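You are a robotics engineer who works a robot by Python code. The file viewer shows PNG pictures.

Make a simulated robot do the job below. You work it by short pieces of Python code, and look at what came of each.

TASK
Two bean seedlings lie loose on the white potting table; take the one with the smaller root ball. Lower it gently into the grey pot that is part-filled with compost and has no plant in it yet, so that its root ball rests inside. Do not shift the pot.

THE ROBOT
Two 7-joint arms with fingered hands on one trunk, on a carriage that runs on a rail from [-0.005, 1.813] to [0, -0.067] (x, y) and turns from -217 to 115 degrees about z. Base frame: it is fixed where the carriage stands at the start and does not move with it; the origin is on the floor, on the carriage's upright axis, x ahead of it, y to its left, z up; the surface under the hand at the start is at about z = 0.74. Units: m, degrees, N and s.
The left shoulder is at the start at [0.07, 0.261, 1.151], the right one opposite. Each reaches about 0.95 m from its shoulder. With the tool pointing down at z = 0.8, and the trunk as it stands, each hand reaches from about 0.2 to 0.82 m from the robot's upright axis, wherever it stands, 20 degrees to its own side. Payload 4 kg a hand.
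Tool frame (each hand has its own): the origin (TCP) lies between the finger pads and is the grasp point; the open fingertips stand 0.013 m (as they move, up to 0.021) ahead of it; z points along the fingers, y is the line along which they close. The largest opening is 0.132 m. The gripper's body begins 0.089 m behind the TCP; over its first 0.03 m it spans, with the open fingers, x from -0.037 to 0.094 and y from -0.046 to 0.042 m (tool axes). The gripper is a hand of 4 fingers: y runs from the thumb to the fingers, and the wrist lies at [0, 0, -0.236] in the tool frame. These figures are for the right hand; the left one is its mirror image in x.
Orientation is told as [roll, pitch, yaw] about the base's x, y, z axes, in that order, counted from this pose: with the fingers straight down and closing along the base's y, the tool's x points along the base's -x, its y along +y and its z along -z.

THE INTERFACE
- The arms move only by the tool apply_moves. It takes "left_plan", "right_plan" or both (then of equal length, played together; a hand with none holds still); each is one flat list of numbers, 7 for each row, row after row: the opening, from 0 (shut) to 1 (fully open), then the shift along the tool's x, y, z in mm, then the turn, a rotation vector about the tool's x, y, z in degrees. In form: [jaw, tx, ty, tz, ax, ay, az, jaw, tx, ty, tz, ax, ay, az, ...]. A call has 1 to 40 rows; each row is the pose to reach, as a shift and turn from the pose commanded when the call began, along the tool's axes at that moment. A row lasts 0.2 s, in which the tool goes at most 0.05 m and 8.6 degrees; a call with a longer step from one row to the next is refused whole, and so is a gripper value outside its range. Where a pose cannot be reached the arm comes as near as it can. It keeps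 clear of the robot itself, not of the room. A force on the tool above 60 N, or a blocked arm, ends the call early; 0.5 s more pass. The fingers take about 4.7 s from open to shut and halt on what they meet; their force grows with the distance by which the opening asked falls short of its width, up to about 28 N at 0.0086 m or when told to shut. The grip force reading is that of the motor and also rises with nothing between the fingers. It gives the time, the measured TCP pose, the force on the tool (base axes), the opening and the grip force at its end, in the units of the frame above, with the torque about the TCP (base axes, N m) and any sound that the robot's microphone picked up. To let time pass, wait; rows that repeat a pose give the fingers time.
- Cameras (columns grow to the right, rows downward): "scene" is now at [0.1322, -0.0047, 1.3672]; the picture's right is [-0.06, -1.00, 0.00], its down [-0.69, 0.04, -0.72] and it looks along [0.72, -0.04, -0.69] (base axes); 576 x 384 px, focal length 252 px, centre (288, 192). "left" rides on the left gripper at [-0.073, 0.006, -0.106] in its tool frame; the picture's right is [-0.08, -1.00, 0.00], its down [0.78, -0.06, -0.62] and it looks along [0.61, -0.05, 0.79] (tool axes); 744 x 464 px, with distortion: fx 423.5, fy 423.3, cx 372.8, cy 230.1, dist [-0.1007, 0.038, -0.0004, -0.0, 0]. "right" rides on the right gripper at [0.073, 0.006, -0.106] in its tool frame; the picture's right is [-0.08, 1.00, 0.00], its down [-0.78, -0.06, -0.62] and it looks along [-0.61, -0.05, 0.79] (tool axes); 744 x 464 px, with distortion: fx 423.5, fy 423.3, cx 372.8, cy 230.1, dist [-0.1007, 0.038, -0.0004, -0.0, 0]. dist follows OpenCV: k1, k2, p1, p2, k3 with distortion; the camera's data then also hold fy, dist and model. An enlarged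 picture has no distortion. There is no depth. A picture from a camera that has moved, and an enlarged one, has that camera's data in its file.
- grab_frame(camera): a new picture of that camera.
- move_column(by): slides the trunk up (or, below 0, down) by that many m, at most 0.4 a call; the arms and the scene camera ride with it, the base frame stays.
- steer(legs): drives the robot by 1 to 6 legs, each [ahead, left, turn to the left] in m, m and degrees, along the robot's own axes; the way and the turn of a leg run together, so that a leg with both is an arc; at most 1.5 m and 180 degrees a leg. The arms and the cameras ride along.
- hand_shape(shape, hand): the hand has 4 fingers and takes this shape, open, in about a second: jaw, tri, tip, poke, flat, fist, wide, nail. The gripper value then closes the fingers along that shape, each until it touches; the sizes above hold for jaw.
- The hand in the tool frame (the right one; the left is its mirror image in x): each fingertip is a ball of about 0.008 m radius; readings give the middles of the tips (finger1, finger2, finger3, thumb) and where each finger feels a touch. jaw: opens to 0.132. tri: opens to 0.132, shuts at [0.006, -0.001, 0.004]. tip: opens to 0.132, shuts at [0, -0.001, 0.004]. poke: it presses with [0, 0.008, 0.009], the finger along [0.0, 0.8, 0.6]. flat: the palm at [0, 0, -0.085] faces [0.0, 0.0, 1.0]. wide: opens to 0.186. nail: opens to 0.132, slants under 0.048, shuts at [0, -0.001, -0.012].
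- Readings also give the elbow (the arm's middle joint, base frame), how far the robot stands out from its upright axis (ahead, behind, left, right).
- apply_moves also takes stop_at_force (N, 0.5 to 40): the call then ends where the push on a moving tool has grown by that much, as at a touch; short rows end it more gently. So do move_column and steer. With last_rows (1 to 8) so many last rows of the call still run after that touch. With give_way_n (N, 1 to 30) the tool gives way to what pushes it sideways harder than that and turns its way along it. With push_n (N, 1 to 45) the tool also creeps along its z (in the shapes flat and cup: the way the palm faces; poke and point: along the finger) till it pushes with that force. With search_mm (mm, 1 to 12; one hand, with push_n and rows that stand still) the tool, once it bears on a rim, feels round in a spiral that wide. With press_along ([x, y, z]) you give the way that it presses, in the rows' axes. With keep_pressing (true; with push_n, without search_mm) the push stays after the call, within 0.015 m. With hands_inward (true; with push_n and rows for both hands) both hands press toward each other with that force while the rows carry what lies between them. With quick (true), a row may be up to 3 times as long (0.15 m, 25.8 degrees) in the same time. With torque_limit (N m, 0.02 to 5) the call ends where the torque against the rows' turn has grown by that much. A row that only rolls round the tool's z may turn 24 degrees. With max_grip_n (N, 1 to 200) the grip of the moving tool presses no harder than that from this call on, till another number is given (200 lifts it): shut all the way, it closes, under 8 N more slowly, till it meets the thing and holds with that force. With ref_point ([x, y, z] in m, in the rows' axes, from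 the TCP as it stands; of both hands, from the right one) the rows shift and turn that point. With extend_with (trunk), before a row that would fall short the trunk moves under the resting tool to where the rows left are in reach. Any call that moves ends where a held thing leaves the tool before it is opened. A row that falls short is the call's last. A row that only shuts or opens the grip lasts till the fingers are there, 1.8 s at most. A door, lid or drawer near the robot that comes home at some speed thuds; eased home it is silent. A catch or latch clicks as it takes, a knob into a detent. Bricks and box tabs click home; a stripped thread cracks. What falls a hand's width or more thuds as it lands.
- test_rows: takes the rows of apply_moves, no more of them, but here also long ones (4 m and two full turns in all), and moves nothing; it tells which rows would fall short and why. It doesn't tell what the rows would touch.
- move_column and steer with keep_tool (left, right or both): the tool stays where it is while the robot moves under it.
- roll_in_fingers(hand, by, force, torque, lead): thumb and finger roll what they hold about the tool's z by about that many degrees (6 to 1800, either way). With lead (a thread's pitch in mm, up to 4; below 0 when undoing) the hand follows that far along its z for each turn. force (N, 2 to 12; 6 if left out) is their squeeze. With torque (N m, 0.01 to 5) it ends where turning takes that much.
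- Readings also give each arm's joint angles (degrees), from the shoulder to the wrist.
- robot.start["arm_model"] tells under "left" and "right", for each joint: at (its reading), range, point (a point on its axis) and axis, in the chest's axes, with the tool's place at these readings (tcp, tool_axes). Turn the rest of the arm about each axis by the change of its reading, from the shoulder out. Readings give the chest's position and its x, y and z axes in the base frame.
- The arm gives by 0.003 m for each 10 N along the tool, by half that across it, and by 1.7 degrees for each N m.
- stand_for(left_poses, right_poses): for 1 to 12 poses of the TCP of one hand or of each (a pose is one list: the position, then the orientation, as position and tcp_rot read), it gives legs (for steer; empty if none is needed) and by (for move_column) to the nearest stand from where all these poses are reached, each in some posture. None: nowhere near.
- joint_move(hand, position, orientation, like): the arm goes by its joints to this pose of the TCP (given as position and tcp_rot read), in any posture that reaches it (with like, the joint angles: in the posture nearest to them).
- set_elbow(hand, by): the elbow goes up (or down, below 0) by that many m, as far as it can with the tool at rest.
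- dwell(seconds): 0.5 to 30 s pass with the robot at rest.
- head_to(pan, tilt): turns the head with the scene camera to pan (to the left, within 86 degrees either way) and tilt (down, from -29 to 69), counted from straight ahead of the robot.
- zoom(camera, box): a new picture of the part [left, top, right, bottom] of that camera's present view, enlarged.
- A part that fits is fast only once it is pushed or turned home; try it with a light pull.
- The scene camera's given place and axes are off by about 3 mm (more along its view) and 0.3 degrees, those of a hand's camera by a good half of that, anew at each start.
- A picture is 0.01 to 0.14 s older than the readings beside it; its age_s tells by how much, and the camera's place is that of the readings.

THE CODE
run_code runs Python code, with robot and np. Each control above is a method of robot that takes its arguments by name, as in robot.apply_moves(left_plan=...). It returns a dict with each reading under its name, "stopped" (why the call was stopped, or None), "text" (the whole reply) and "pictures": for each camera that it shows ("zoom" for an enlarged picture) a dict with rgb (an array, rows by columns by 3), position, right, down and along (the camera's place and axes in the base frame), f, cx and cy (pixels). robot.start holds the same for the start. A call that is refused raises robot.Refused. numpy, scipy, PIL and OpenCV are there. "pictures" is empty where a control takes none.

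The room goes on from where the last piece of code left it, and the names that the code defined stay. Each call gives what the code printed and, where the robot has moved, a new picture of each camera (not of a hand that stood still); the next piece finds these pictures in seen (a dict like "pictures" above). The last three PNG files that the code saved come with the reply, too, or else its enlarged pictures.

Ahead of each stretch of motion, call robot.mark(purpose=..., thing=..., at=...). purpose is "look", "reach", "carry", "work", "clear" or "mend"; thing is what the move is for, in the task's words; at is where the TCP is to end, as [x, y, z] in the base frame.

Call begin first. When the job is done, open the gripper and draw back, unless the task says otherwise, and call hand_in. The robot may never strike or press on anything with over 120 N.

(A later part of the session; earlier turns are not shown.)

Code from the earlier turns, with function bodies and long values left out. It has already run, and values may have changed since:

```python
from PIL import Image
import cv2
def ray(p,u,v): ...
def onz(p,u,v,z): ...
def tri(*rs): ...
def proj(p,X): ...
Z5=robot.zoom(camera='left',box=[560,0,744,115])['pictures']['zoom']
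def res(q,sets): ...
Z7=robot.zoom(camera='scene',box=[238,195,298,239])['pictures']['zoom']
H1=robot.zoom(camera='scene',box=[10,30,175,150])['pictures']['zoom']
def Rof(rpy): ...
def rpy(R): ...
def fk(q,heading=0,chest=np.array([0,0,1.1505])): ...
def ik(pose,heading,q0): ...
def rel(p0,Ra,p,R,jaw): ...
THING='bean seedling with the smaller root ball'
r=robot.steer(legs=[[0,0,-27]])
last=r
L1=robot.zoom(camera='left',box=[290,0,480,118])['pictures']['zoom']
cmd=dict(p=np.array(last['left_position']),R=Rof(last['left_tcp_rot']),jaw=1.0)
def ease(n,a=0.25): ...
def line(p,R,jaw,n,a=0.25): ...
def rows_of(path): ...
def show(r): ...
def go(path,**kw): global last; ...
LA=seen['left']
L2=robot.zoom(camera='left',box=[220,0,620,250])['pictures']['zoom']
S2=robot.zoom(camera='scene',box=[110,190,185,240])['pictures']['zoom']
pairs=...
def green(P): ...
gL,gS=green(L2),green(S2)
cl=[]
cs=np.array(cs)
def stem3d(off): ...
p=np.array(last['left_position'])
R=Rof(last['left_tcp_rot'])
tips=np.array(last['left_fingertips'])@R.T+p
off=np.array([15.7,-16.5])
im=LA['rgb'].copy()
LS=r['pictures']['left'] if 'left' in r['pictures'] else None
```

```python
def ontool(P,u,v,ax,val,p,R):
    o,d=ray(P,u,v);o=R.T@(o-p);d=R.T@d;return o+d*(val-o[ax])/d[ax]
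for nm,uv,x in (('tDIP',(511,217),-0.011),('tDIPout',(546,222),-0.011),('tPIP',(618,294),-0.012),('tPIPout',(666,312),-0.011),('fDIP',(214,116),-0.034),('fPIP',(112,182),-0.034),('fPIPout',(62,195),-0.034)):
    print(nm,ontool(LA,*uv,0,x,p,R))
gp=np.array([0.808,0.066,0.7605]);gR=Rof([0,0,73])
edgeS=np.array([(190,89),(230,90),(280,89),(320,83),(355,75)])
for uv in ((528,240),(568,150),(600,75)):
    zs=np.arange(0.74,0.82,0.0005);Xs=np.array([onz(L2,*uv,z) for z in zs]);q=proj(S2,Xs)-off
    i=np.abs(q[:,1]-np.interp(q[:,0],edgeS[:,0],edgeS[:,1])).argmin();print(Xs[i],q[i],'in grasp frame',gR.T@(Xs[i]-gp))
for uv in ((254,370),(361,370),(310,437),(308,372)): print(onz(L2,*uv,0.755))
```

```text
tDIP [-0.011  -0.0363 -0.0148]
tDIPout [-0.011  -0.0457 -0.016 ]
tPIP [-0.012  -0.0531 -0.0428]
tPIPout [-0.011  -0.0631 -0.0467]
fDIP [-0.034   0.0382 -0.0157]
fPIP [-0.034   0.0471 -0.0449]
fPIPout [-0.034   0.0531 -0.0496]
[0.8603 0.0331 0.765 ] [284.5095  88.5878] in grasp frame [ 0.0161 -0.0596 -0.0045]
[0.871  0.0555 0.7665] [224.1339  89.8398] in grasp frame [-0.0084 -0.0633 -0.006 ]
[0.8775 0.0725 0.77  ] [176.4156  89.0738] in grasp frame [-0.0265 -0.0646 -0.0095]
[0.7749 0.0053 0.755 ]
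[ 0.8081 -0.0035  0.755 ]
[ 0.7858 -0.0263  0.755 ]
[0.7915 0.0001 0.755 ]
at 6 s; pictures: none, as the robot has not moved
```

```python
robot.mark(purpose='reach',thing=THING,at=[float(x) for x in gp])
go(line(gp+[0.0005,0,0.0008],gR,0.19,8));
```

```text
stopped: None
clock: 7.8
left_position: [0.8074, 0.0676, 0.76]
left_tcp_rot: [0.3, 0.2, 72.8]
left_ft_force: [0.3, -0.8, 0.3]
left_torque: [-0.01, 0.0, 0.01]
left_width: 0.0249
left_gripper_force: 0.0
left_shape: jaw
left_fingertips: [[-0.0231, 0.0209, 0.0062], [0.0006, 0.021, 0.005], [0.0228, 0.0211, 0.0049], [0.0002, -0.0215, 0.0046]]
left_joint angles: [76.2, 39.6, -90.2, 41.2, -90.0, 76.3, 11.7]
left_elbow: [0.5441, 0.2502, 1.0772]
left joints allow a turn about the tool's z of: [180.0, -160.0]
trunk travel left (down, up): [-0.628, 0.312]
robot x, y, heading: [0.0008, 0.0032, -27.1]
stands out: [0.753, 1.042, 1.851, 0.554]
chest position: [-0.001, 0.0006, 1.1502]
chest axes: [[0.8884, -0.459, 0.0], [0.459, 0.8884, 0.0], [-0.0001, 0.0, 1.0]]
head pan, tilt: [-3.3, 43.8]
at 8 s; pictures: scene, left
```

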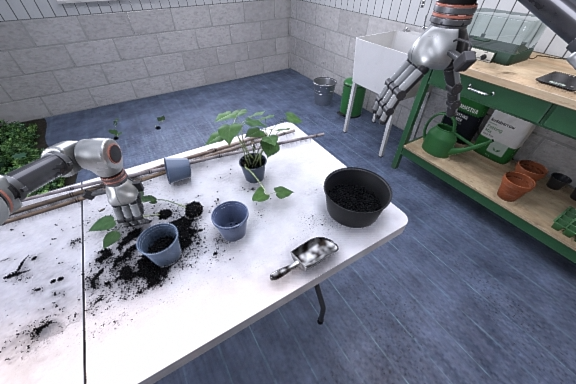

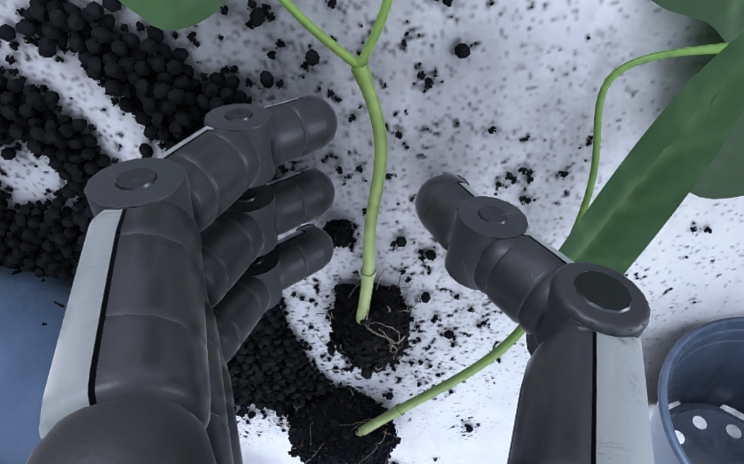

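```python
LB=seen['left'];p=np.array(last['left_position']);R=Rof(last['left_tcp_rot'])
for nm,a,b in (('ring',(304,271),(368,275)),('base',(297,351),(361,322)),('c1',(492,253),(426,297)),('cA',(344,241),(401,241)),('cB',(382,260),(430,255)),('cC',(378,329),(426,297)),('cD',(205,65),(312,58)),('cE',(450,75),(492,130))):
    X,e=tri(ray(L2,*a),ray(LB,*b));print(nm,X,round(e[0],4),R.T@(X-p))
S3=robot.zoom(camera='scene',box=[85,185,185,252])['pictures']['zoom']
```

```text
ring [0.7987 0.0345 0.7543] 0.0001 [ 0.0342 -0.0015  0.0058]
base [0.7895 0.0072 0.7526] 0.0001 [ 0.0629 -0.0008  0.0077]
c1 [0.8322 0.0573 0.7991] 0.0136 [ 0.0027 -0.0265 -0.0392]
cA [0.8114 0.0321 0.7355] 0.0 [ 0.0326 -0.0144  0.0246]
cB [0.8217 0.0234 0.7368] 0.0 [ 0.0379 -0.0268  0.0232]
cC [ 0.8162 -0.0015  0.7362] 0.0003 [ 0.0633 -0.029   0.0239]
cD [0.7469 0.045  0.4811] 0.0009 [0.0385 0.0497 0.2793]
cE [0.8498 0.0712 0.733 ] 0.0002 [-0.0161 -0.0396  0.0267]
at 8 s; pictures: 036_zoom.png
```

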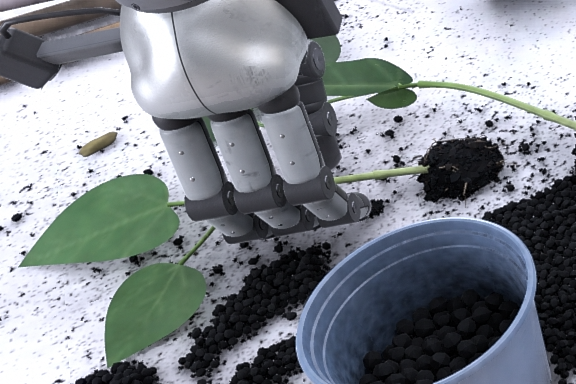

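```python
go([(cmd['p'],cmd['R'],0.0)],max_grip_n=4);
```

```text
stopped: None
clock: 9.7
left_position: [0.8074, 0.0676, 0.76]
left_tcp_rot: [0.3, 0.2, 72.8]
left_ft_force: [0.5, 0.4, -0.4]
left_mean force: [-0.18, 0.13, 0.08]
left_torque: [-0.01, 0.0, 0.0]
left_width: 0.0001
left_gripper_force: 3.8
left_shape: jaw
left_fingertips: [[-0.0227, 0.0041, 0.0047], [-0.0004, 0.0082, 0.0048], [0.0229, 0.0085, 0.0048], [0.0002, -0.0057, 0.0038]]
left_joint angles: [76.2, 39.6, -90.2, 41.3, -90.0, 76.3, 11.7]
left_elbow: [0.5441, 0.2502, 1.0772]
left joints allow a turn about the tool's z of: [180.0, -160.0]
trunk travel left (down, up): [-0.628, 0.312]
robot x, y, heading: [0.0008, 0.0032, -27.1]
stands out: [0.743, 1.041, 1.851, 0.554]
chest position: [-0.001, 0.0007, 1.1502]
chest axes: [[0.8884, -0.459, 0.0], [0.459, 0.8884, 0.0], [0.0, 0.0, 1.0]]
head pan, tilt: [-3.3, 43.8]
at 10 s; pictures: scene, left
```

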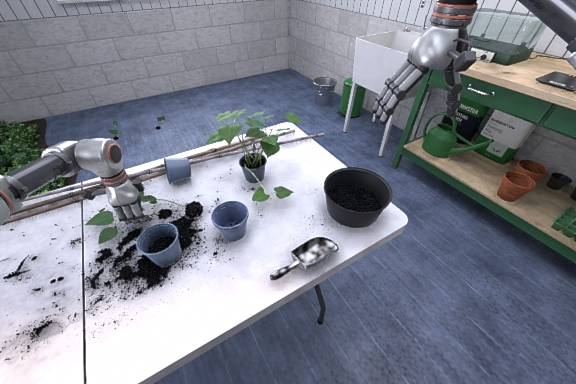

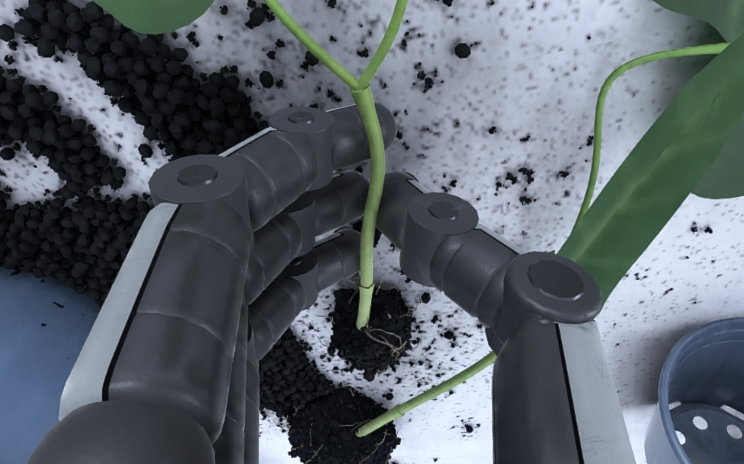

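```python
LC=seen['left']
print(last.keys())
L4=robot.zoom(camera='left',box=[220,70,540,350])['pictures']['zoom']
S4=robot.zoom(camera='scene',box=[85,185,185,252])['pictures']['zoom']
L4b=robot.zoom(camera='left',box=[290,140,460,290])['pictures']['zoom']
```

```text
dict_keys(['stopped', 'text', 'clock', 'left_position', 'left_tcp_rot', 'left_ft_force', 'left_mean force', 'left_torque', 'left_width', 'left_gripper_force', 'left_shape', 'left_fingertips', 'left_joint angles', 'left_elbow', 'right_position', 'right_tcp_rot', 'right_ft_force', 'right_mean force', 'right_torque', 'right_width', 'right_gripper_force', 'right_shape', 'right_fingertips', 'right_joint angles', 'right_elbow', "left joints allow a turn about the tool's z of", 'trunk travel left (down, up)', 'robot x, y, heading', 'stands out', 'chest position', 'chest axes', 'head pan, tilt', 'pictures'])
at 11 s; pictures: 039_zoom.png, 040_zoom.png, 041_zoom.png
```

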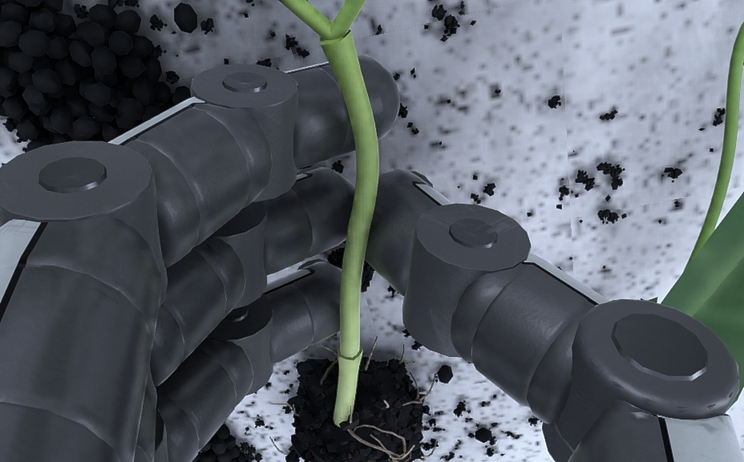

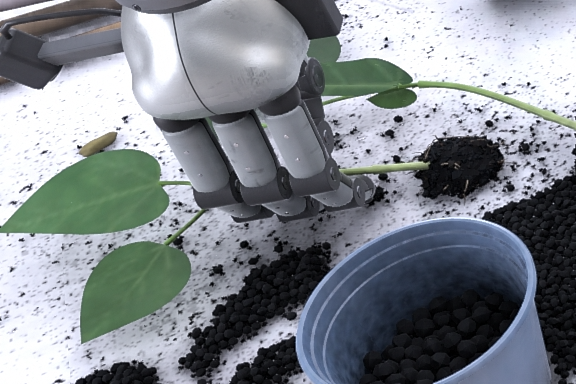

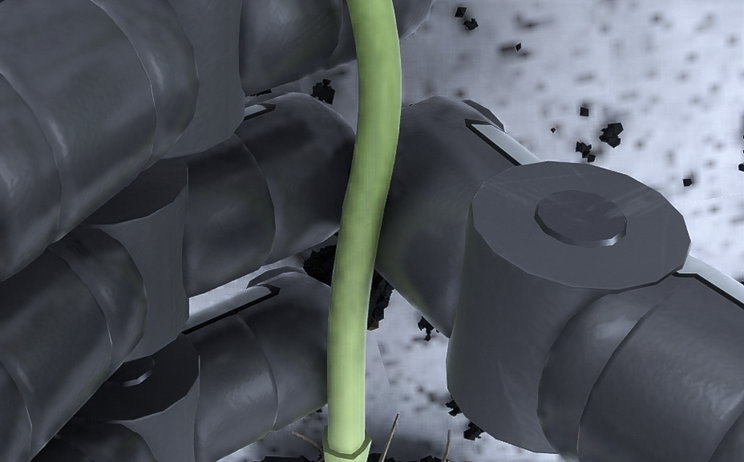

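```python
g=robot.grab_frame(camera='left');print(g.keys(),g['text'])
LC2=g['pictures']['left']
print(np.abs(LC2['rgb'].astype(float)-LC['rgb']).mean())
# scene offset from points triangulated by the hand camera
base0=np.array([0.7895,0.0072,0.7526]);o3=proj(S3,base0)[0]-[429,170];print(o3)
for nm,a,b in (('base',(341,424),(427,166)),('ring',(350,356),(381,169))):
    X,e=tri(ray(L4,*a),ray(S4,*(np.array(b)+o3)));print(nm,X,e[0],R.T@(X-p))
for nm,P,uv in (('forkB',LB,(360,66)),('forkC',LC,(361,90))):
    for z in (0.01,0.005,0,-0.005,-0.01,-0.015): print(nm,ontool(P,*uv,2,z,p,R))
for nm,P in (('B',LB),('C',LC)):
    im=P['rgb'].astype(float);gg=im[...,1]-im[...,2]
    for v in range(100,281,20):
        row=gg[v,350:395];w=np.clip((row+3)/(np.sort(row)[-6]+3),0,1);u=350+(w*np.arange(45)).sum()/w.sum()
        print(nm,v,round(u,1),round(w.sum(),1),ontool(P,u,v,2,0.004 if nm=='B' else -0.003,p,R))
a=cv2.resize(np.hstack([LB['rgb'][0:400,260:480],LC2['rgb'][0:400,260:480]]),None,fx=2.5,fy=2.5,interpolation=cv2.INTER_CUBIC)
Image.fromarray(a).save('a.png')
```

```text
dict_keys(['stopped', 'text', 'taken', 'pictures']) taken
9.21449758991472
[ 17.9047 -12.0072]
base [0.7896 0.0072 0.756 ] 8.04987605020876e-05 [ 0.063  -0.0009  0.0042]
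ring [0.7981 0.0302 0.7571] 0.0008855620481786956 [ 0.0384 -0.0021  0.003 ]
forkB [-0.0388  0.0057  0.01  ]
forkB [-0.0403  0.0056  0.005 ]
forkB [-0.0418  0.0056  0.    ]
forkB [-0.0433  0.0056 -0.005 ]
forkB [-0.0448  0.0055 -0.01  ]
forkB [-0.0463  0.0055 -0.015 ]
forkC [-0.0322  0.005   0.01  ]
forkC [-0.034  0.005  0.005]
forkC [-0.0358  0.005   0.    ]
forkC [-0.0376  0.0049 -0.005 ]
forkC [-0.0394  0.0049 -0.01  ]
forkC [-0.0412  0.0049 -0.015 ]
B 100 371.8 12.4 [-0.0319  0.002   0.004 ]
B 120 377.0 12.2 [-0.0263  0.0001  0.004 ]
B 140 380.2 11.6 [-0.0204 -0.0013  0.004 ]
B 160 380.4 11.7 [-0.014  -0.0019  0.004 ]
B 180 377.8 11.4 [-0.0072 -0.0017  0.004 ]
B 200 374.1 10.9 [ 0.0001 -0.0011  0.004 ]
B 220 370.8 10.6 [ 0.0078 -0.0007  0.004 ]
B 240 369.0 10.7 [ 0.0162 -0.0007  0.004 ]
B 260 368.4 10.3 [ 0.0252 -0.0011  0.004 ]
B 280 366.8 12.5 [ 0.0349 -0.0013  0.004 ]
C 100 364.2 15.9 [-0.0344  0.004  -0.003 ]
C 120 370.5 14.4 [-0.0292  0.0021 -0.003 ]
C 140 375.7 13.5 [-0.0237  0.0003 -0.003 ]
C 160 377.4 13.0 [-0.0178 -0.0006 -0.003 ]
C 180 377.1 12.9 [-0.0115 -0.0011 -0.003 ]
C 200 373.1 13.0 [-0.0047 -0.0005 -0.003 ]
C 220 369.9 13.5 [ 0.0026 -0.0001 -0.003 ]
C 240 367.8 12.4 [ 0.0105 -0.     -0.003 ]
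C 260 365.8 11.4 [ 0.0189  0.     -0.003 ]
C 280 366.1 12.1 [ 0.028  -0.0006 -0.003 ]
at 11 s; pictures: a.png
```

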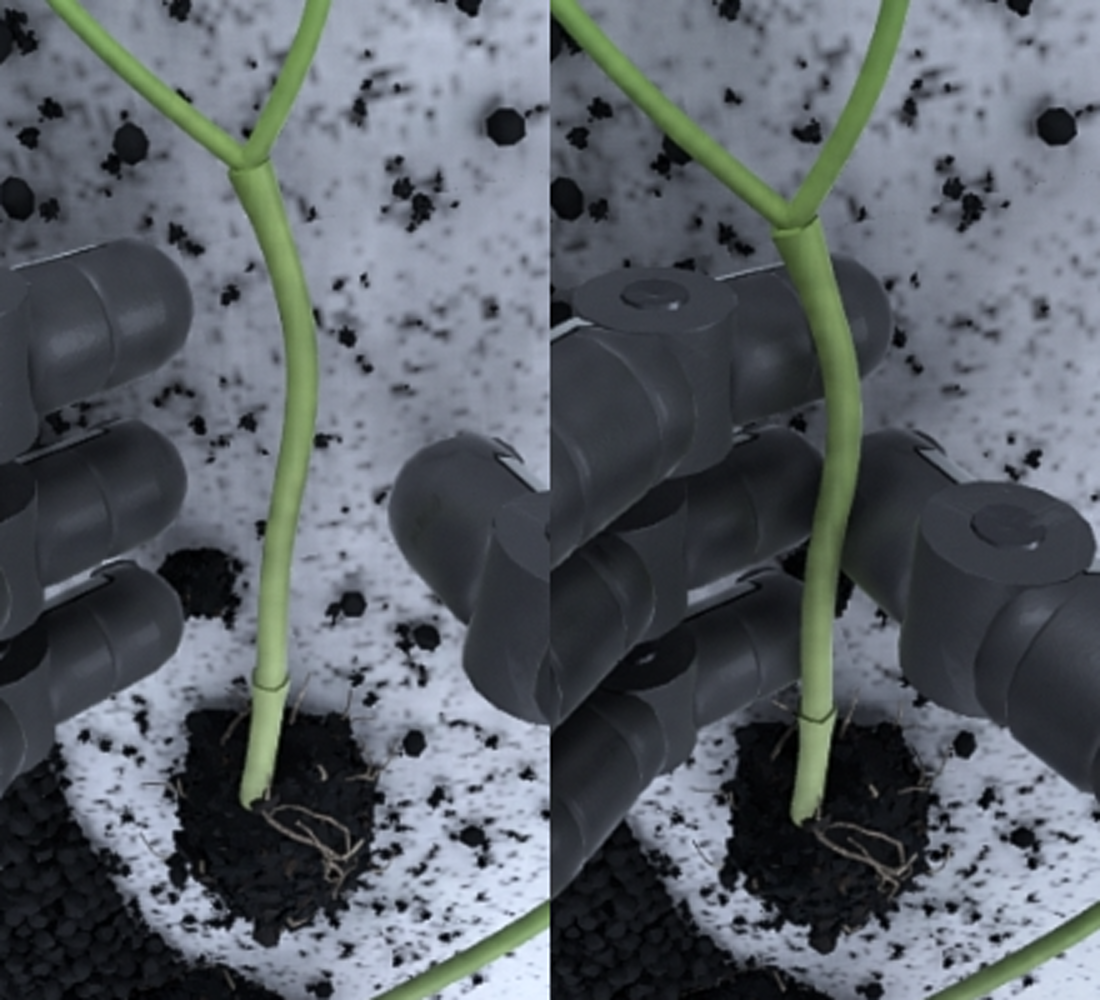

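```python
r=robot.dwell(seconds=0.5);show(r)
```

```text
stopped: None
clock: 11.4
left_position: [0.8074, 0.0676, 0.7599]
left_tcp_rot: [0.3, 0.2, 72.8]
left_ft_force: [-0.3, 0.0, -0.1]
left_mean force: [-0.17, -0.16, 0.04]
left_torque: [-0.02, 0.0, 0.02]
left_width: 0.0001
left_gripper_force: 3.8
left_shape: jaw
left_fingertips: [[-0.0227, 0.0041, 0.0047], [-0.0004, 0.0082, 0.0048], [0.0229, 0.0085, 0.0048], [0.0002, -0.0057, 0.0038]]
left_joint angles: [76.2, 39.6, -90.2, 41.3, -90.0, 76.3, 11.7]
left_elbow: [0.5441, 0.2502, 1.0772]
trunk travel left (down, up): [-0.628, 0.312]
robot x, y, heading: [0.0008, 0.0032, -27.1]
stands out: [0.743, 1.041, 1.851, 0.554]
chest position: [-0.001, 0.0007, 1.1502]
chest axes: [[0.8884, -0.459, 0.0], [0.459, 0.8884, 0.0], [0.0, 0.0, 1.0]]
head pan, tilt: [-3.3, 43.8]
at 11 s; pictures: scene
```

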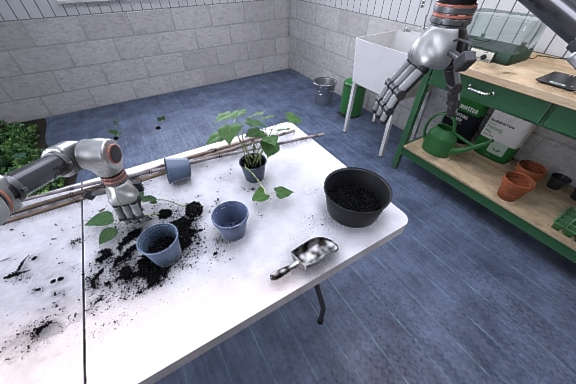

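```python
tgt=cmd['p']+[0,0,0.002]
robot.mark(purpose='mend',thing=THING,at=[float(x) for x in tgt])
p_=cmd['p'].copy()
go([(p_+(tgt-p_)*u,cmd['R'],0.125) for u in (0.05,0.2,0.5,0.8,1.0)]);
S5=robot.zoom(camera='scene',box=[85,185,185,252])['pictures']['zoom']
```

```text
stopped: None
clock: 13.4
left_position: [0.8083, 0.067, 0.7615]
left_tcp_rot: [0.3, 0.2, 72.8]
left_ft_force: [-0.2, -0.6, 0.2]
left_torque: [-0.01, 0.02, 0.01]
left_width: 0.0152
left_gripper_force: 0.1
left_shape: jaw
left_fingertips: [[-0.0231, 0.0159, 0.0044], [-0.0005, 0.0166, 0.0052], [0.0235, 0.0163, 0.0062], [0.0004, -0.018, 0.0042]]
left_joint angles: [76.3, 39.4, -90.1, 41.0, -90.0, 76.4, 11.6]
left_elbow: [0.5461, 0.2488, 1.0759]
left joints allow a turn about the tool's z of: [180.0, -160.0]
trunk travel left (down, up): [-0.628, 0.312]
robot x, y, heading: [0.0008, 0.0032, -27.1]
stands out: [0.75, 1.042, 1.851, 0.554]
chest position: [-0.0009, 0.0007, 1.1502]
chest axes: [[0.8884, -0.459, 0.0], [0.459, 0.8884, 0.0], [0.0, 0.0, 1.0]]
head pan, tilt: [-3.3, 43.8]
at 14 s; pictures: scene, left, 046_zoom.png
```

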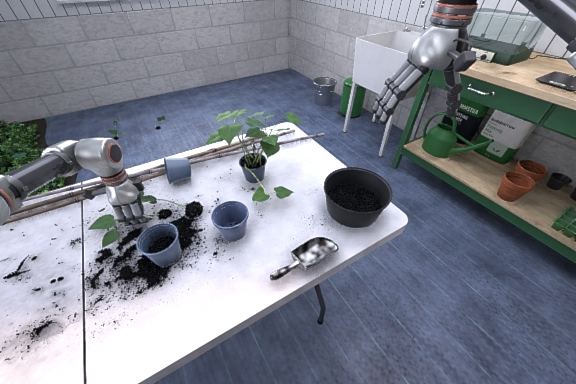

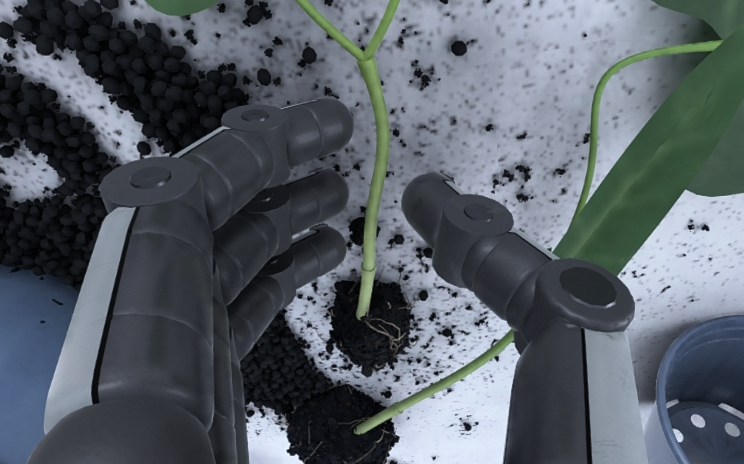

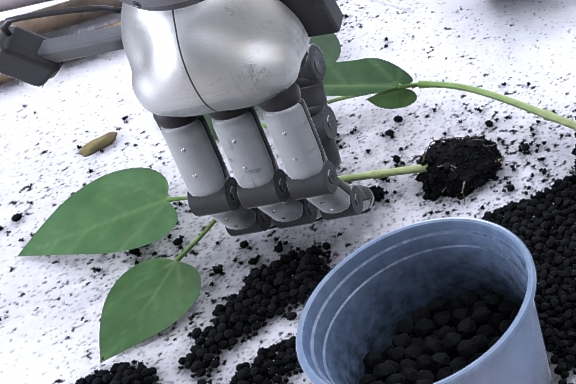

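```python
LD=seen['left']
robot.mark(purpose='reach',thing=THING,at=[float(x) for x in cmd['p']])
go([(cmd['p'],cmd['R'],w/0.132) for w in (0.0095,0.0055,0.002,0.002)],max_grip_n=4);
L6=robot.zoom(camera='left',box=[220,50,540,350])['pictures']['zoom']
S6=robot.zoom(camera='scene',box=[85,185,185,252])['pictures']['zoom']
```

```text
stopped: None
clock: 15.6
left_position: [0.8083, 0.0671, 0.7615]
left_tcp_rot: [0.3, 0.2, 72.8]
left_ft_force: [0.6, 0.6, 0.1]
left_mean force: [-0.12, 0.03, 0.01]
left_torque: [0.0, 0.0, 0.01]
left_width: 0.0
left_gripper_force: 4.4
left_shape: jaw
left_fingertips: [[-0.0233, 0.0087, 0.0051], [-0.0008, 0.0091, 0.0048], [0.0229, 0.0068, 0.0051], [0.0004, -0.0085, 0.0026]]
left_touch: [[-0.0233, 0.0028, 0.0032], [-0.0009, 0.0015, 0.003], [0.0219, 0.0001, 0.0037], [0.0016, -0.0011, 0.0032]]
left_joint angles: [76.3, 39.4, -90.1, 41.0, -90.0, 76.4, 11.6]
left_elbow: [0.5461, 0.2488, 1.0759]
left joints allow a turn about the tool's z of: [180.0, -160.0]
trunk travel left (down, up): [-0.628, 0.312]
robot x, y, heading: [0.0008, 0.0032, -27.1]
stands out: [0.745, 1.041, 1.851, 0.554]
chest position: [-0.001, 0.0007, 1.1502]
chest axes: [[0.8884, -0.459, 0.0], [0.459, 0.8884, 0.0], [0.0, 0.0, 1.0]]
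head pan, tilt: [-3.3, 43.8]
at 16 s; pictures: scene, left, 049_zoom.png, 050_zoom.png
```

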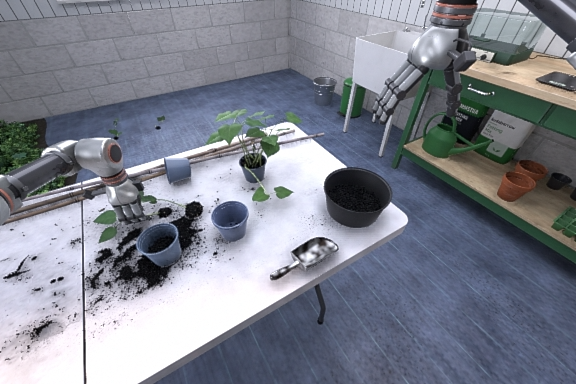

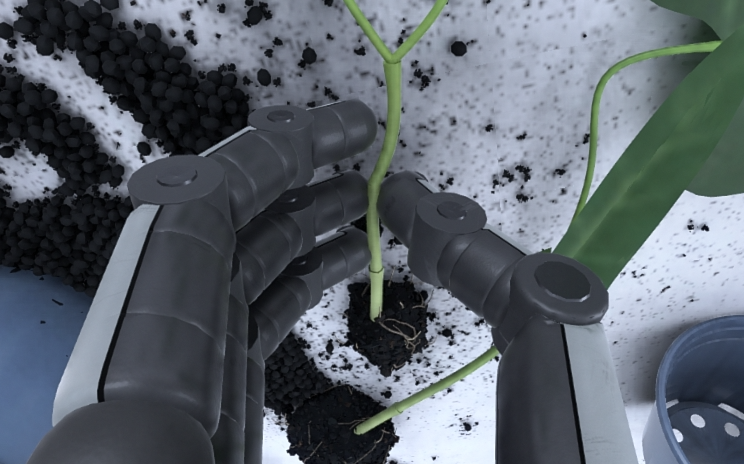

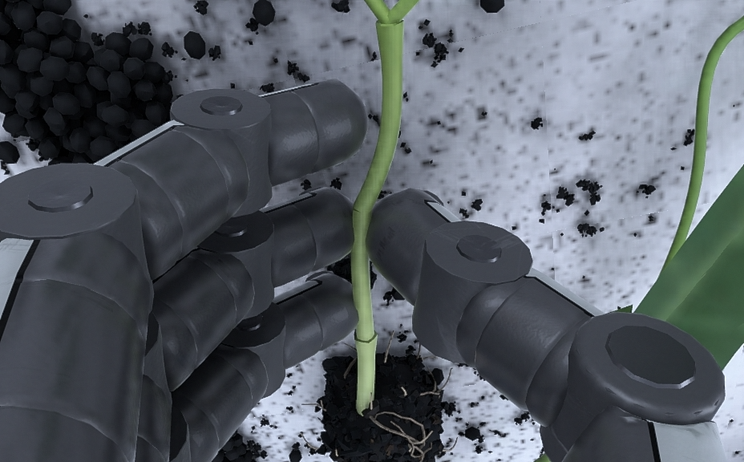

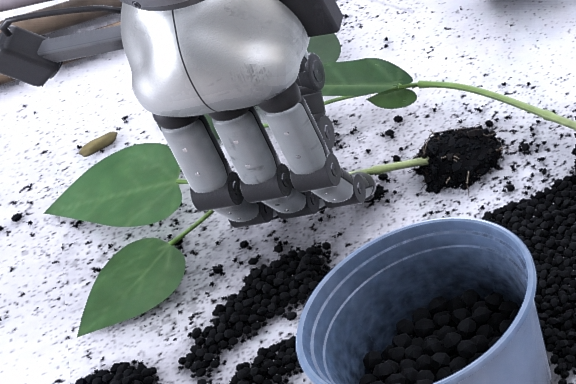

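```python
robot.mark(purpose='carry',thing=THING,at=[0.655,0.025,0.855])
p_=cmd['p'].copy();path=[]
for u in ease(10,0.35):
    path.append((p_+np.array([-0.004*u*u,0,0.075*u]),Rof([0,-15*u*u,73-6*u**3]),cmd['jaw']))
go(path);
S7=robot.zoom(camera='scene',box=[60,150,210,250])['pictures']['zoom']
```

```text
stopped: None
clock: 18.5
left_position: [0.804, 0.0684, 0.8358]
left_tcp_rot: [0.0, -14.8, 67.1]
left_ft_force: [-0.2, -0.3, -0.1]
left_torque: [0.0, -0.02, 0.01]
left_width: 0.0003
left_gripper_force: 3.9
left_shape: jaw
left_fingertips: [[-0.0225, 0.0074, 0.0051], [0.0005, 0.008, 0.0051], [0.0234, 0.0044, 0.0054], [-0.0006, -0.0062, 0.0013]]
left_joint angles: [87.4, 38.8, -98.6, 51.7, -99.4, 85.4, 18.9]
left_elbow: [0.5531, 0.2444, 1.1307]
left joints allow a turn about the tool's z of: [190.0, -150.0]
trunk travel left (down, up): [-0.628, 0.312]
robot x, y, heading: [0.0008, 0.0032, -27.1]
stands out: [0.744, 1.041, 1.851, 0.554]
chest position: [-0.001, 0.0007, 1.1507]
chest axes: [[0.8884, -0.459, 0.0001], [0.459, 0.8884, 0.0], [-0.0001, 0.0001, 1.0]]
head pan, tilt: [-3.3, 43.8]
at 19 s; pictures: scene, left, 053_zoom.png
```

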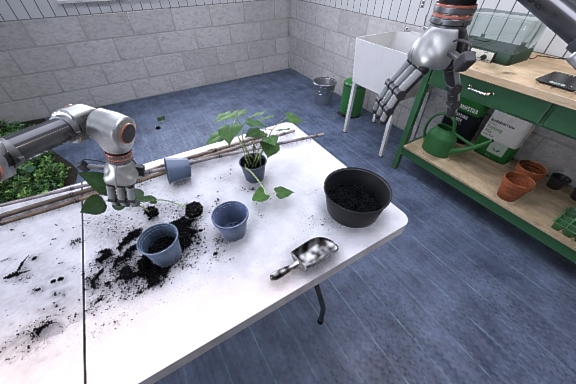

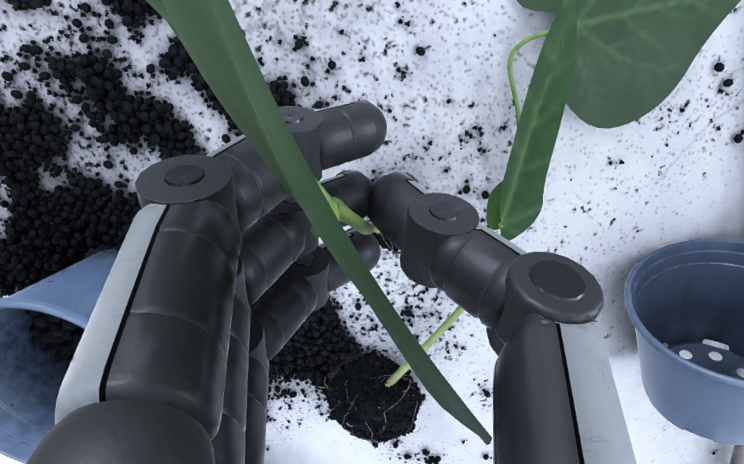

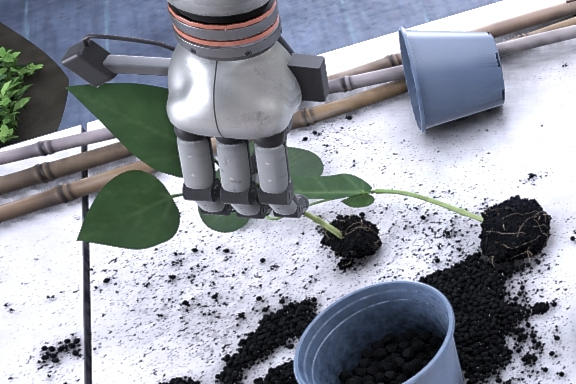

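```python
LE=seen['left'];p=np.array(last['left_position']);R=Rof(last['left_tcp_rot'])
L8=robot.zoom(camera='left',box=[280,150,460,280])['pictures']['zoom']
S8=robot.zoom(camera='scene',box=[95,180,175,233])['pictures']['zoom']
Image.fromarray((255*(L8['rgb']/255.)**0.55).astype(np.uint8)).save('a.png')
Image.fromarray(cv2.resize((255*(S8['rgb']/255.)**0.7).astype(np.uint8),None,fx=1.8,fy=1.8,interpolation=cv2.INTER_CUBIC)).save('b.png')
def soff(P): return o3*P['f']/S3['f']
X,e=tri(ray(LE,380,233),ray(S7,*(np.array([342,237])+soff(S7))));print(X,e,R.T@(X-p))
```

```text
[0.7962 0.0311 0.774 ] [np.float64(0.00021331659356683207), np.float64(0.00021331659356681052)] [ 0.0519 -0.0073  0.0502]
at 19 s; pictures: a.png, b.png
```

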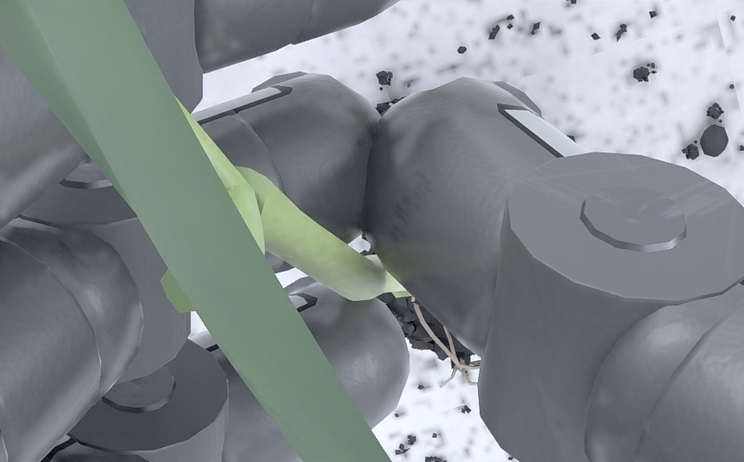

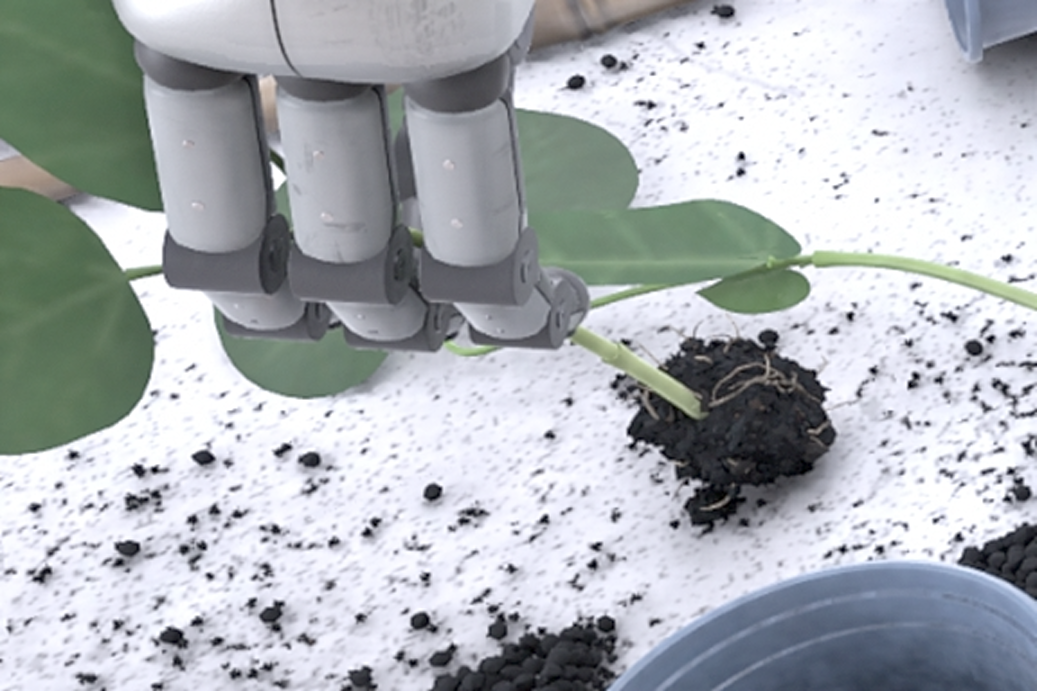

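```python
SC=seen['scene']
pr=np.array(last['right_position']);Rr=Rof(last['right_tcp_rot'])
tr=np.array(last['right_fingertips'])@Rr.T+pr;q=proj(SC,tr);print(q)
N1=robot.zoom(camera='scene',box=[365,90,425,130])['pictures']['zoom']
N2=robot.zoom(camera='scene',box=[425,82,485,122])['pictures']['zoom']
def gam(im,g=0.6): return (255*(im/255.)**g).astype(np.uint8)
ims=[]
for P in (N1,N2):
    im=gam(P['rgb'],0.8).copy()
    for X,qq in zip(tr,proj(P,tr)): cv2.circle(im,tuple(int(a) for a in qq),2,(255,0,0),-1)
    ims.append(im)
Image.fromarray(np.hstack(ims)).save('a.png')
Image.fromarray(np.hstack([cv2.resize(gam(H1['rgb'][260:380,380:500],0.8),None,fx=5,fy=5,interpolation=cv2.INTER_CUBIC),cv2.resize(gam(H1['rgb'][264:384,125:245],0.8),None,fx=5,fy=5,interpolation=cv2.INTER_CUBIC)])).save('b.png')
Image.fromarray(np.hstack([cv2.resize(gam(L1['rgb'][0:350,190:540],0.4),(700,700),interpolation=cv2.INTER_CUBIC),cv2.resize(gam(Z7['rgb'][60:310,165:415],0.4),(700,700),interpolation=cv2.INTER_CUBIC)])).save('c.png')
```

```text
[[383.809  120.0845]
 [379.9575 114.392 ]
 [376.5582 109.9588]
 [450.8141 111.8027]]
at 19 s; pictures: a.png, b.png, c.png
```

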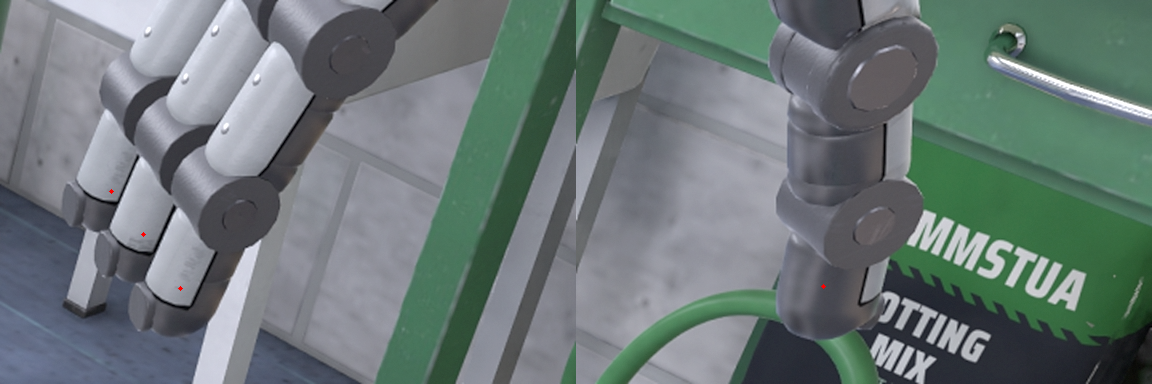

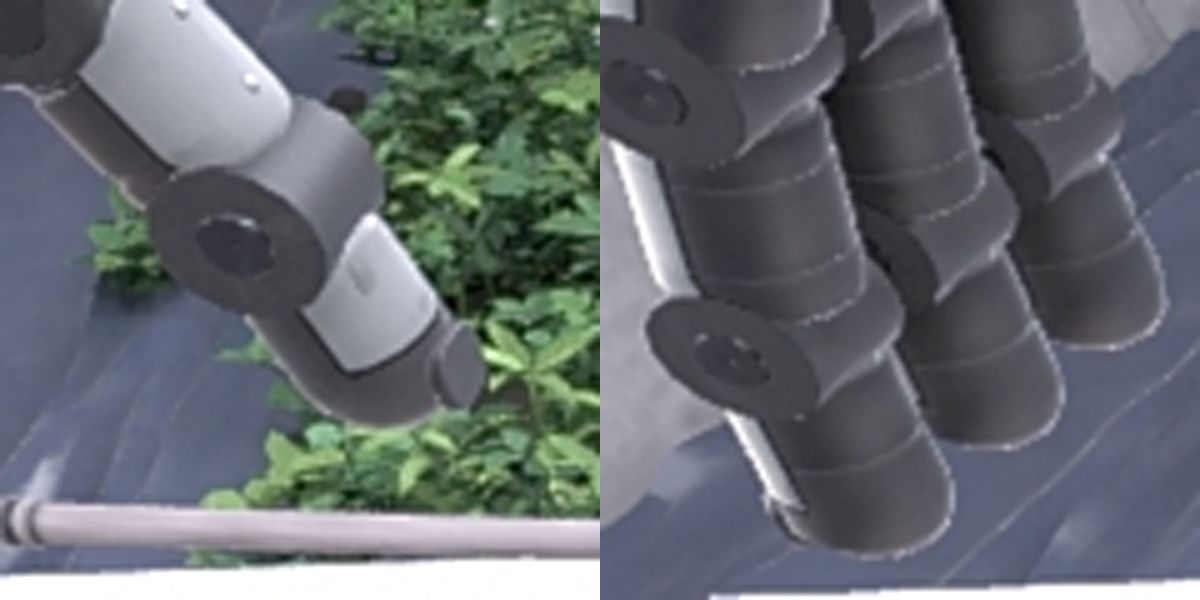

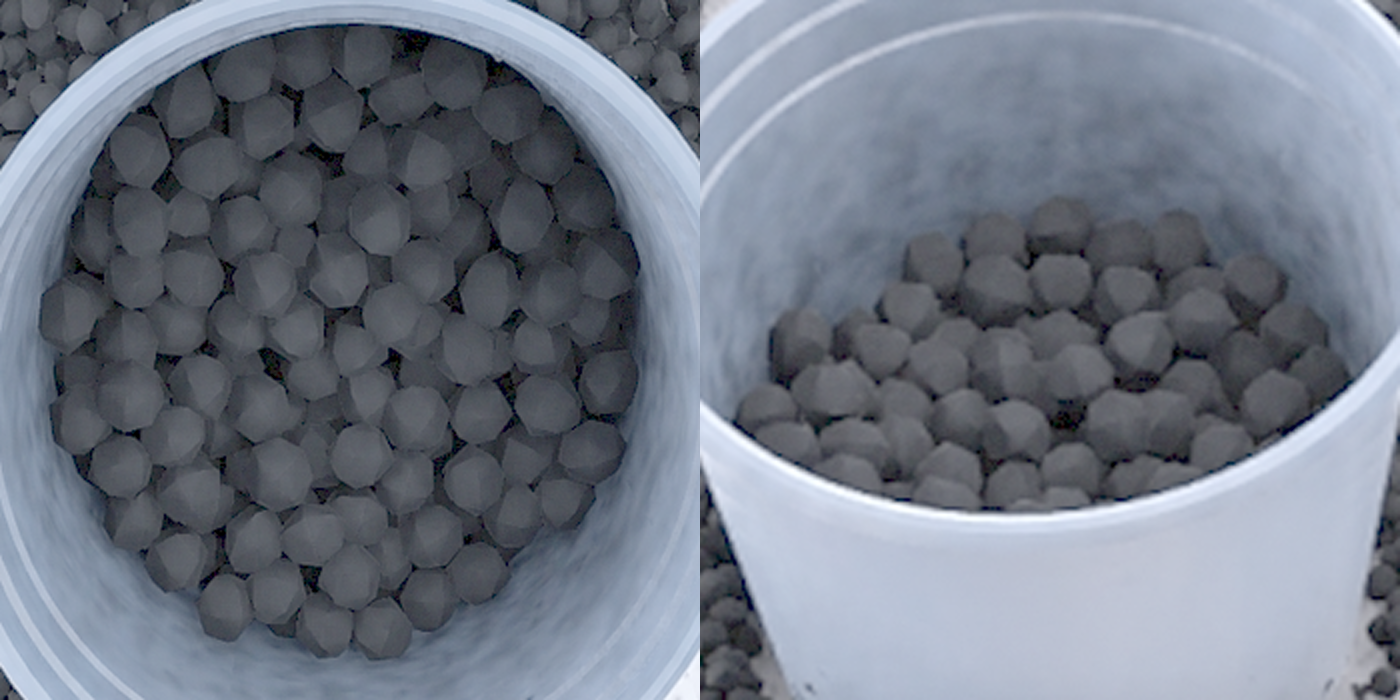

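```python
Vt=np.array([0.007,0,-0.003]);piv=np.array([0.795,0.022,0.738])
V0=cmd['p']+cmd['R']@Vt;d=V0-piv;r0=np.linalg.norm(d);el0=np.degrees(np.arcsin(d[2]/r0));az0=np.degrees(np.arctan2(d[1],d[0]));print(r0,el0,az0)
path=[];us=ease(10,0.3)
for i,u in enumerate(us):
    el=np.radians(el0+(21-el0)*u);az=np.radians(az0+(77-az0)*u);rr=r0+(0.096-r0)*u
    V=piv+rr*np.array([np.cos(el)*np.cos(az),np.cos(el)*np.sin(az),np.sin(el)])
    Rn=Rof([0,-15+30*u,67+8*u]);path.append((V-Rn@Vt,Rn,cmd['jaw'] if i<9 else 0.2))
path.append(path[-1]);print(path[-1][0])
t=robot.test_rows(left_plan=rows_of(path));print(t['text'])
if t['text'].startswith('every row'):
    robot.mark(purpose='mend',thing=THING,at=[float(x) for x in path[-1][0]])
    go(path)
    S9=robot.zoom(camera='scene',box=[55,170,190,260])['pictures']['zoom']
```

```text
0.1081463512265852 69.63409902695601 79.97033438553247
[0.8167 0.1151 0.7677]
every row is in reach
left fingertips at the last pose, as now bent (base frame): [[0.815, 0.138, 0.755], [0.808, 0.117, 0.761], [0.806, 0.095, 0.767], [0.822, 0.114, 0.764]]
stopped: None
clock: 21.4
left_position: [0.8158, 0.117, 0.7647]
left_tcp_rot: [0.3, 15.1, 75.1]
left_ft_force: [-0.4, -0.4, -0.1]
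left_torque: [0.0, 0.0, -0.01]
left_width: 0.0243
left_gripper_force: 0.0
left_shape: jaw
left_fingertips: [[-0.0235, 0.0212, 0.0059], [-0.0004, 0.0199, 0.0052], [0.0234, 0.021, 0.0049], [0.0004, -0.0218, 0.0032]]
left_joint angles: [71.3, 46.3, -84.3, 36.2, -75.6, 75.4, -2.3]
left_elbow: [0.5339, 0.3, 1.0611]
left joints allow a turn about the tool's z of: [170.0, -170.0]
trunk travel left (down, up): [-0.628, 0.312]
robot x, y, heading: [0.0008, 0.0032, -27.1]
stands out: [0.736, 1.041, 1.851, 0.554]
chest position: [-0.001, 0.0007, 1.1507]
chest axes: [[0.8884, -0.459, 0.0001], [0.459, 0.8884, 0.0], [-0.0001, 0.0001, 1.0]]
head pan, tilt: [-3.3, 43.8]
at 22 s; pictures: scene, left, 061_zoom.png
```

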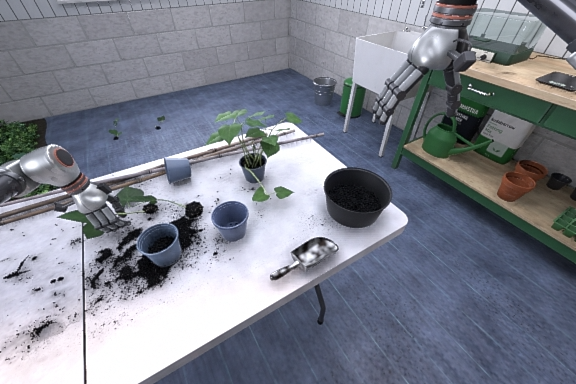

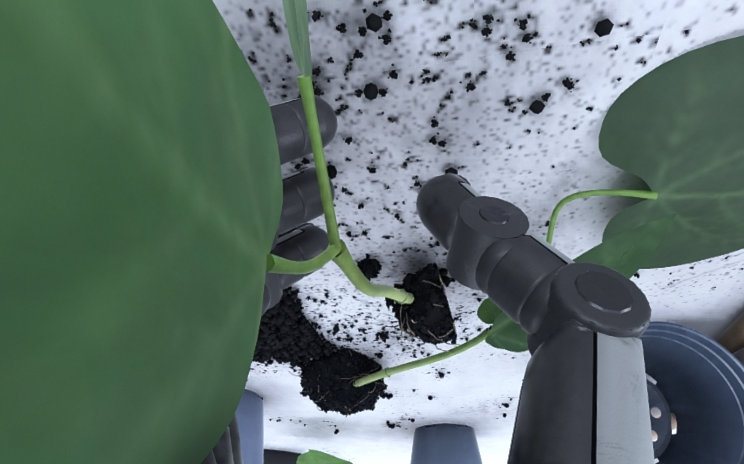

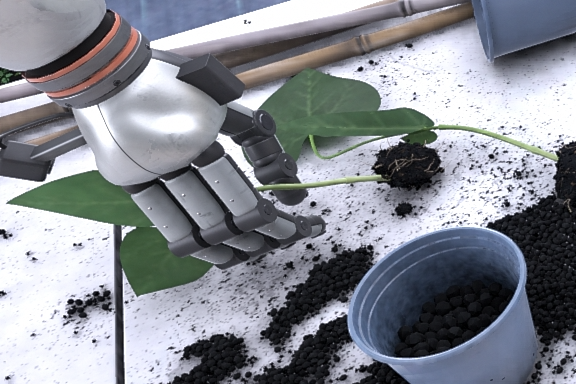

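```python
LF=seen['left'];p=np.array(last['left_position']);R=Rof(last['left_tcp_rot'])
def T(PL,a,PS,b,nm=''):
    X,e=tri(ray(PL,*a),ray(PS,*(np.array(b)+soff(PS))));print(nm,X,round(e[0],4),'tool',R.T@(X-p));return X
T(LF,(411,299),S9,(388,178),'base');T(LF,(423,303),S9,(408,166),'ball');T(LF,(493,330),S9,(440,127),'other node')
for uv in ((365,288),(345,262),(336,248),(305,77),(272,263)):
    o,d=ray(LF,*uv)
    print(uv,[(round(t_,3),(R.T@(o+d*t_-p)).round(3).tolist(),round((o+d*t_)[2],3),(proj(S9,o+d*t_)[0]-soff(S9)).round().tolist()) for t_ in (0.06,0.08,0.1,0.12,0.14)])
L9=robot.zoom(camera='left',box=[250,200,510,362])['pictures']['zoom']
S10=robot.zoom(camera='scene',box=[95,185,175,238])['pictures']['zoom']
S11=robot.zoom(camera='scene',box=[50,195,130,248])['pictures']['zoom']
```

```text
base [0.8186 0.0417 0.7603] 0.0009 tool [ 0.0684 -0.0222  0.0229]
ball [0.8244 0.0275 0.7573] 0.0013 tool [ 0.0794 -0.0314  0.0289]
other node [ 0.857  -0.0027  0.7588] 0.0006 tool [ 0.0999 -0.0708  0.0327]
(365, 288) [(0.06, [-0.028, 0.003, -0.066], np.float64(0.821), [169.0, 176.0]), (0.08, [-0.013, 0.002, -0.052], np.float64(0.812), [204.0, 180.0]), (0.1, [0.001, 0.001, -0.038], np.float64(0.802), [239.0, 184.0]), (0.12, [0.015, 0.001, -0.024], np.float64(0.792), [272.0, 187.0]), (0.14, [0.03, -0.0, -0.01], np.float64(0.782), [305.0, 191.0])]
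(345, 262) [(0.06, [-0.03, 0.006, -0.064], np.float64(0.818), [167.0, 183.0]), (0.08, [-0.017, 0.006, -0.049], np.float64(0.808), [202.0, 189.0]), (0.1, [-0.003, 0.006, -0.034], np.float64(0.797), [236.0, 194.0]), (0.12, [0.01, 0.007, -0.019], np.float64(0.786), [269.0, 200.0]), (0.14, [0.024, 0.007, -0.005], np.float64(0.775), [301.0, 205.0])]
(336, 248) [(0.06, [-0.032, 0.007, -0.062], np.float64(0.817), [166.0, 186.0]), (0.08, [-0.018, 0.008, -0.047], np.float64(0.805), [201.0, 193.0]), (0.1, [-0.005, 0.009, -0.032], np.float64(0.794), [234.0, 200.0]), (0.12, [0.008, 0.009, -0.017], np.float64(0.783), [267.0, 206.0]), (0.14, [0.021, 0.01, -0.002], np.float64(0.772), [299.0, 213.0])]
(305, 77) [(0.06, [-0.052, 0.013, -0.051], np.float64(0.801), [149.0, 212.0]), (0.08, [-0.045, 0.015, -0.033], np.float64(0.784), [178.0, 227.0]), (0.1, [-0.039, 0.018, -0.014], np.float64(0.768), [206.0, 242.0]), (0.12, [-0.033, 0.02, 0.005], np.float64(0.751), [234.0, 256.0]), (0.14, [-0.027, 0.023, 0.024], np.float64(0.735), [260.0, 270.0])]
(272, 263) [(0.06, [-0.03, 0.016, -0.065], np.float64(0.819), [161.0, 193.0]), (0.08, [-0.017, 0.019, -0.05], np.float64(0.809), [195.0, 202.0]), (0.1, [-0.003, 0.023, -0.036], np.float64(0.799), [228.0, 210.0]), (0.12, [0.01, 0.027, -0.022], np.float64(0.788), [261.0, 219.0]), (0.14, [0.024, 0.03, -0.007], np.float64(0.778), [292.0, 227.0])]
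at 24 s; pictures: 063_zoom.png, 064_zoom.png, 065_zoom.png
```

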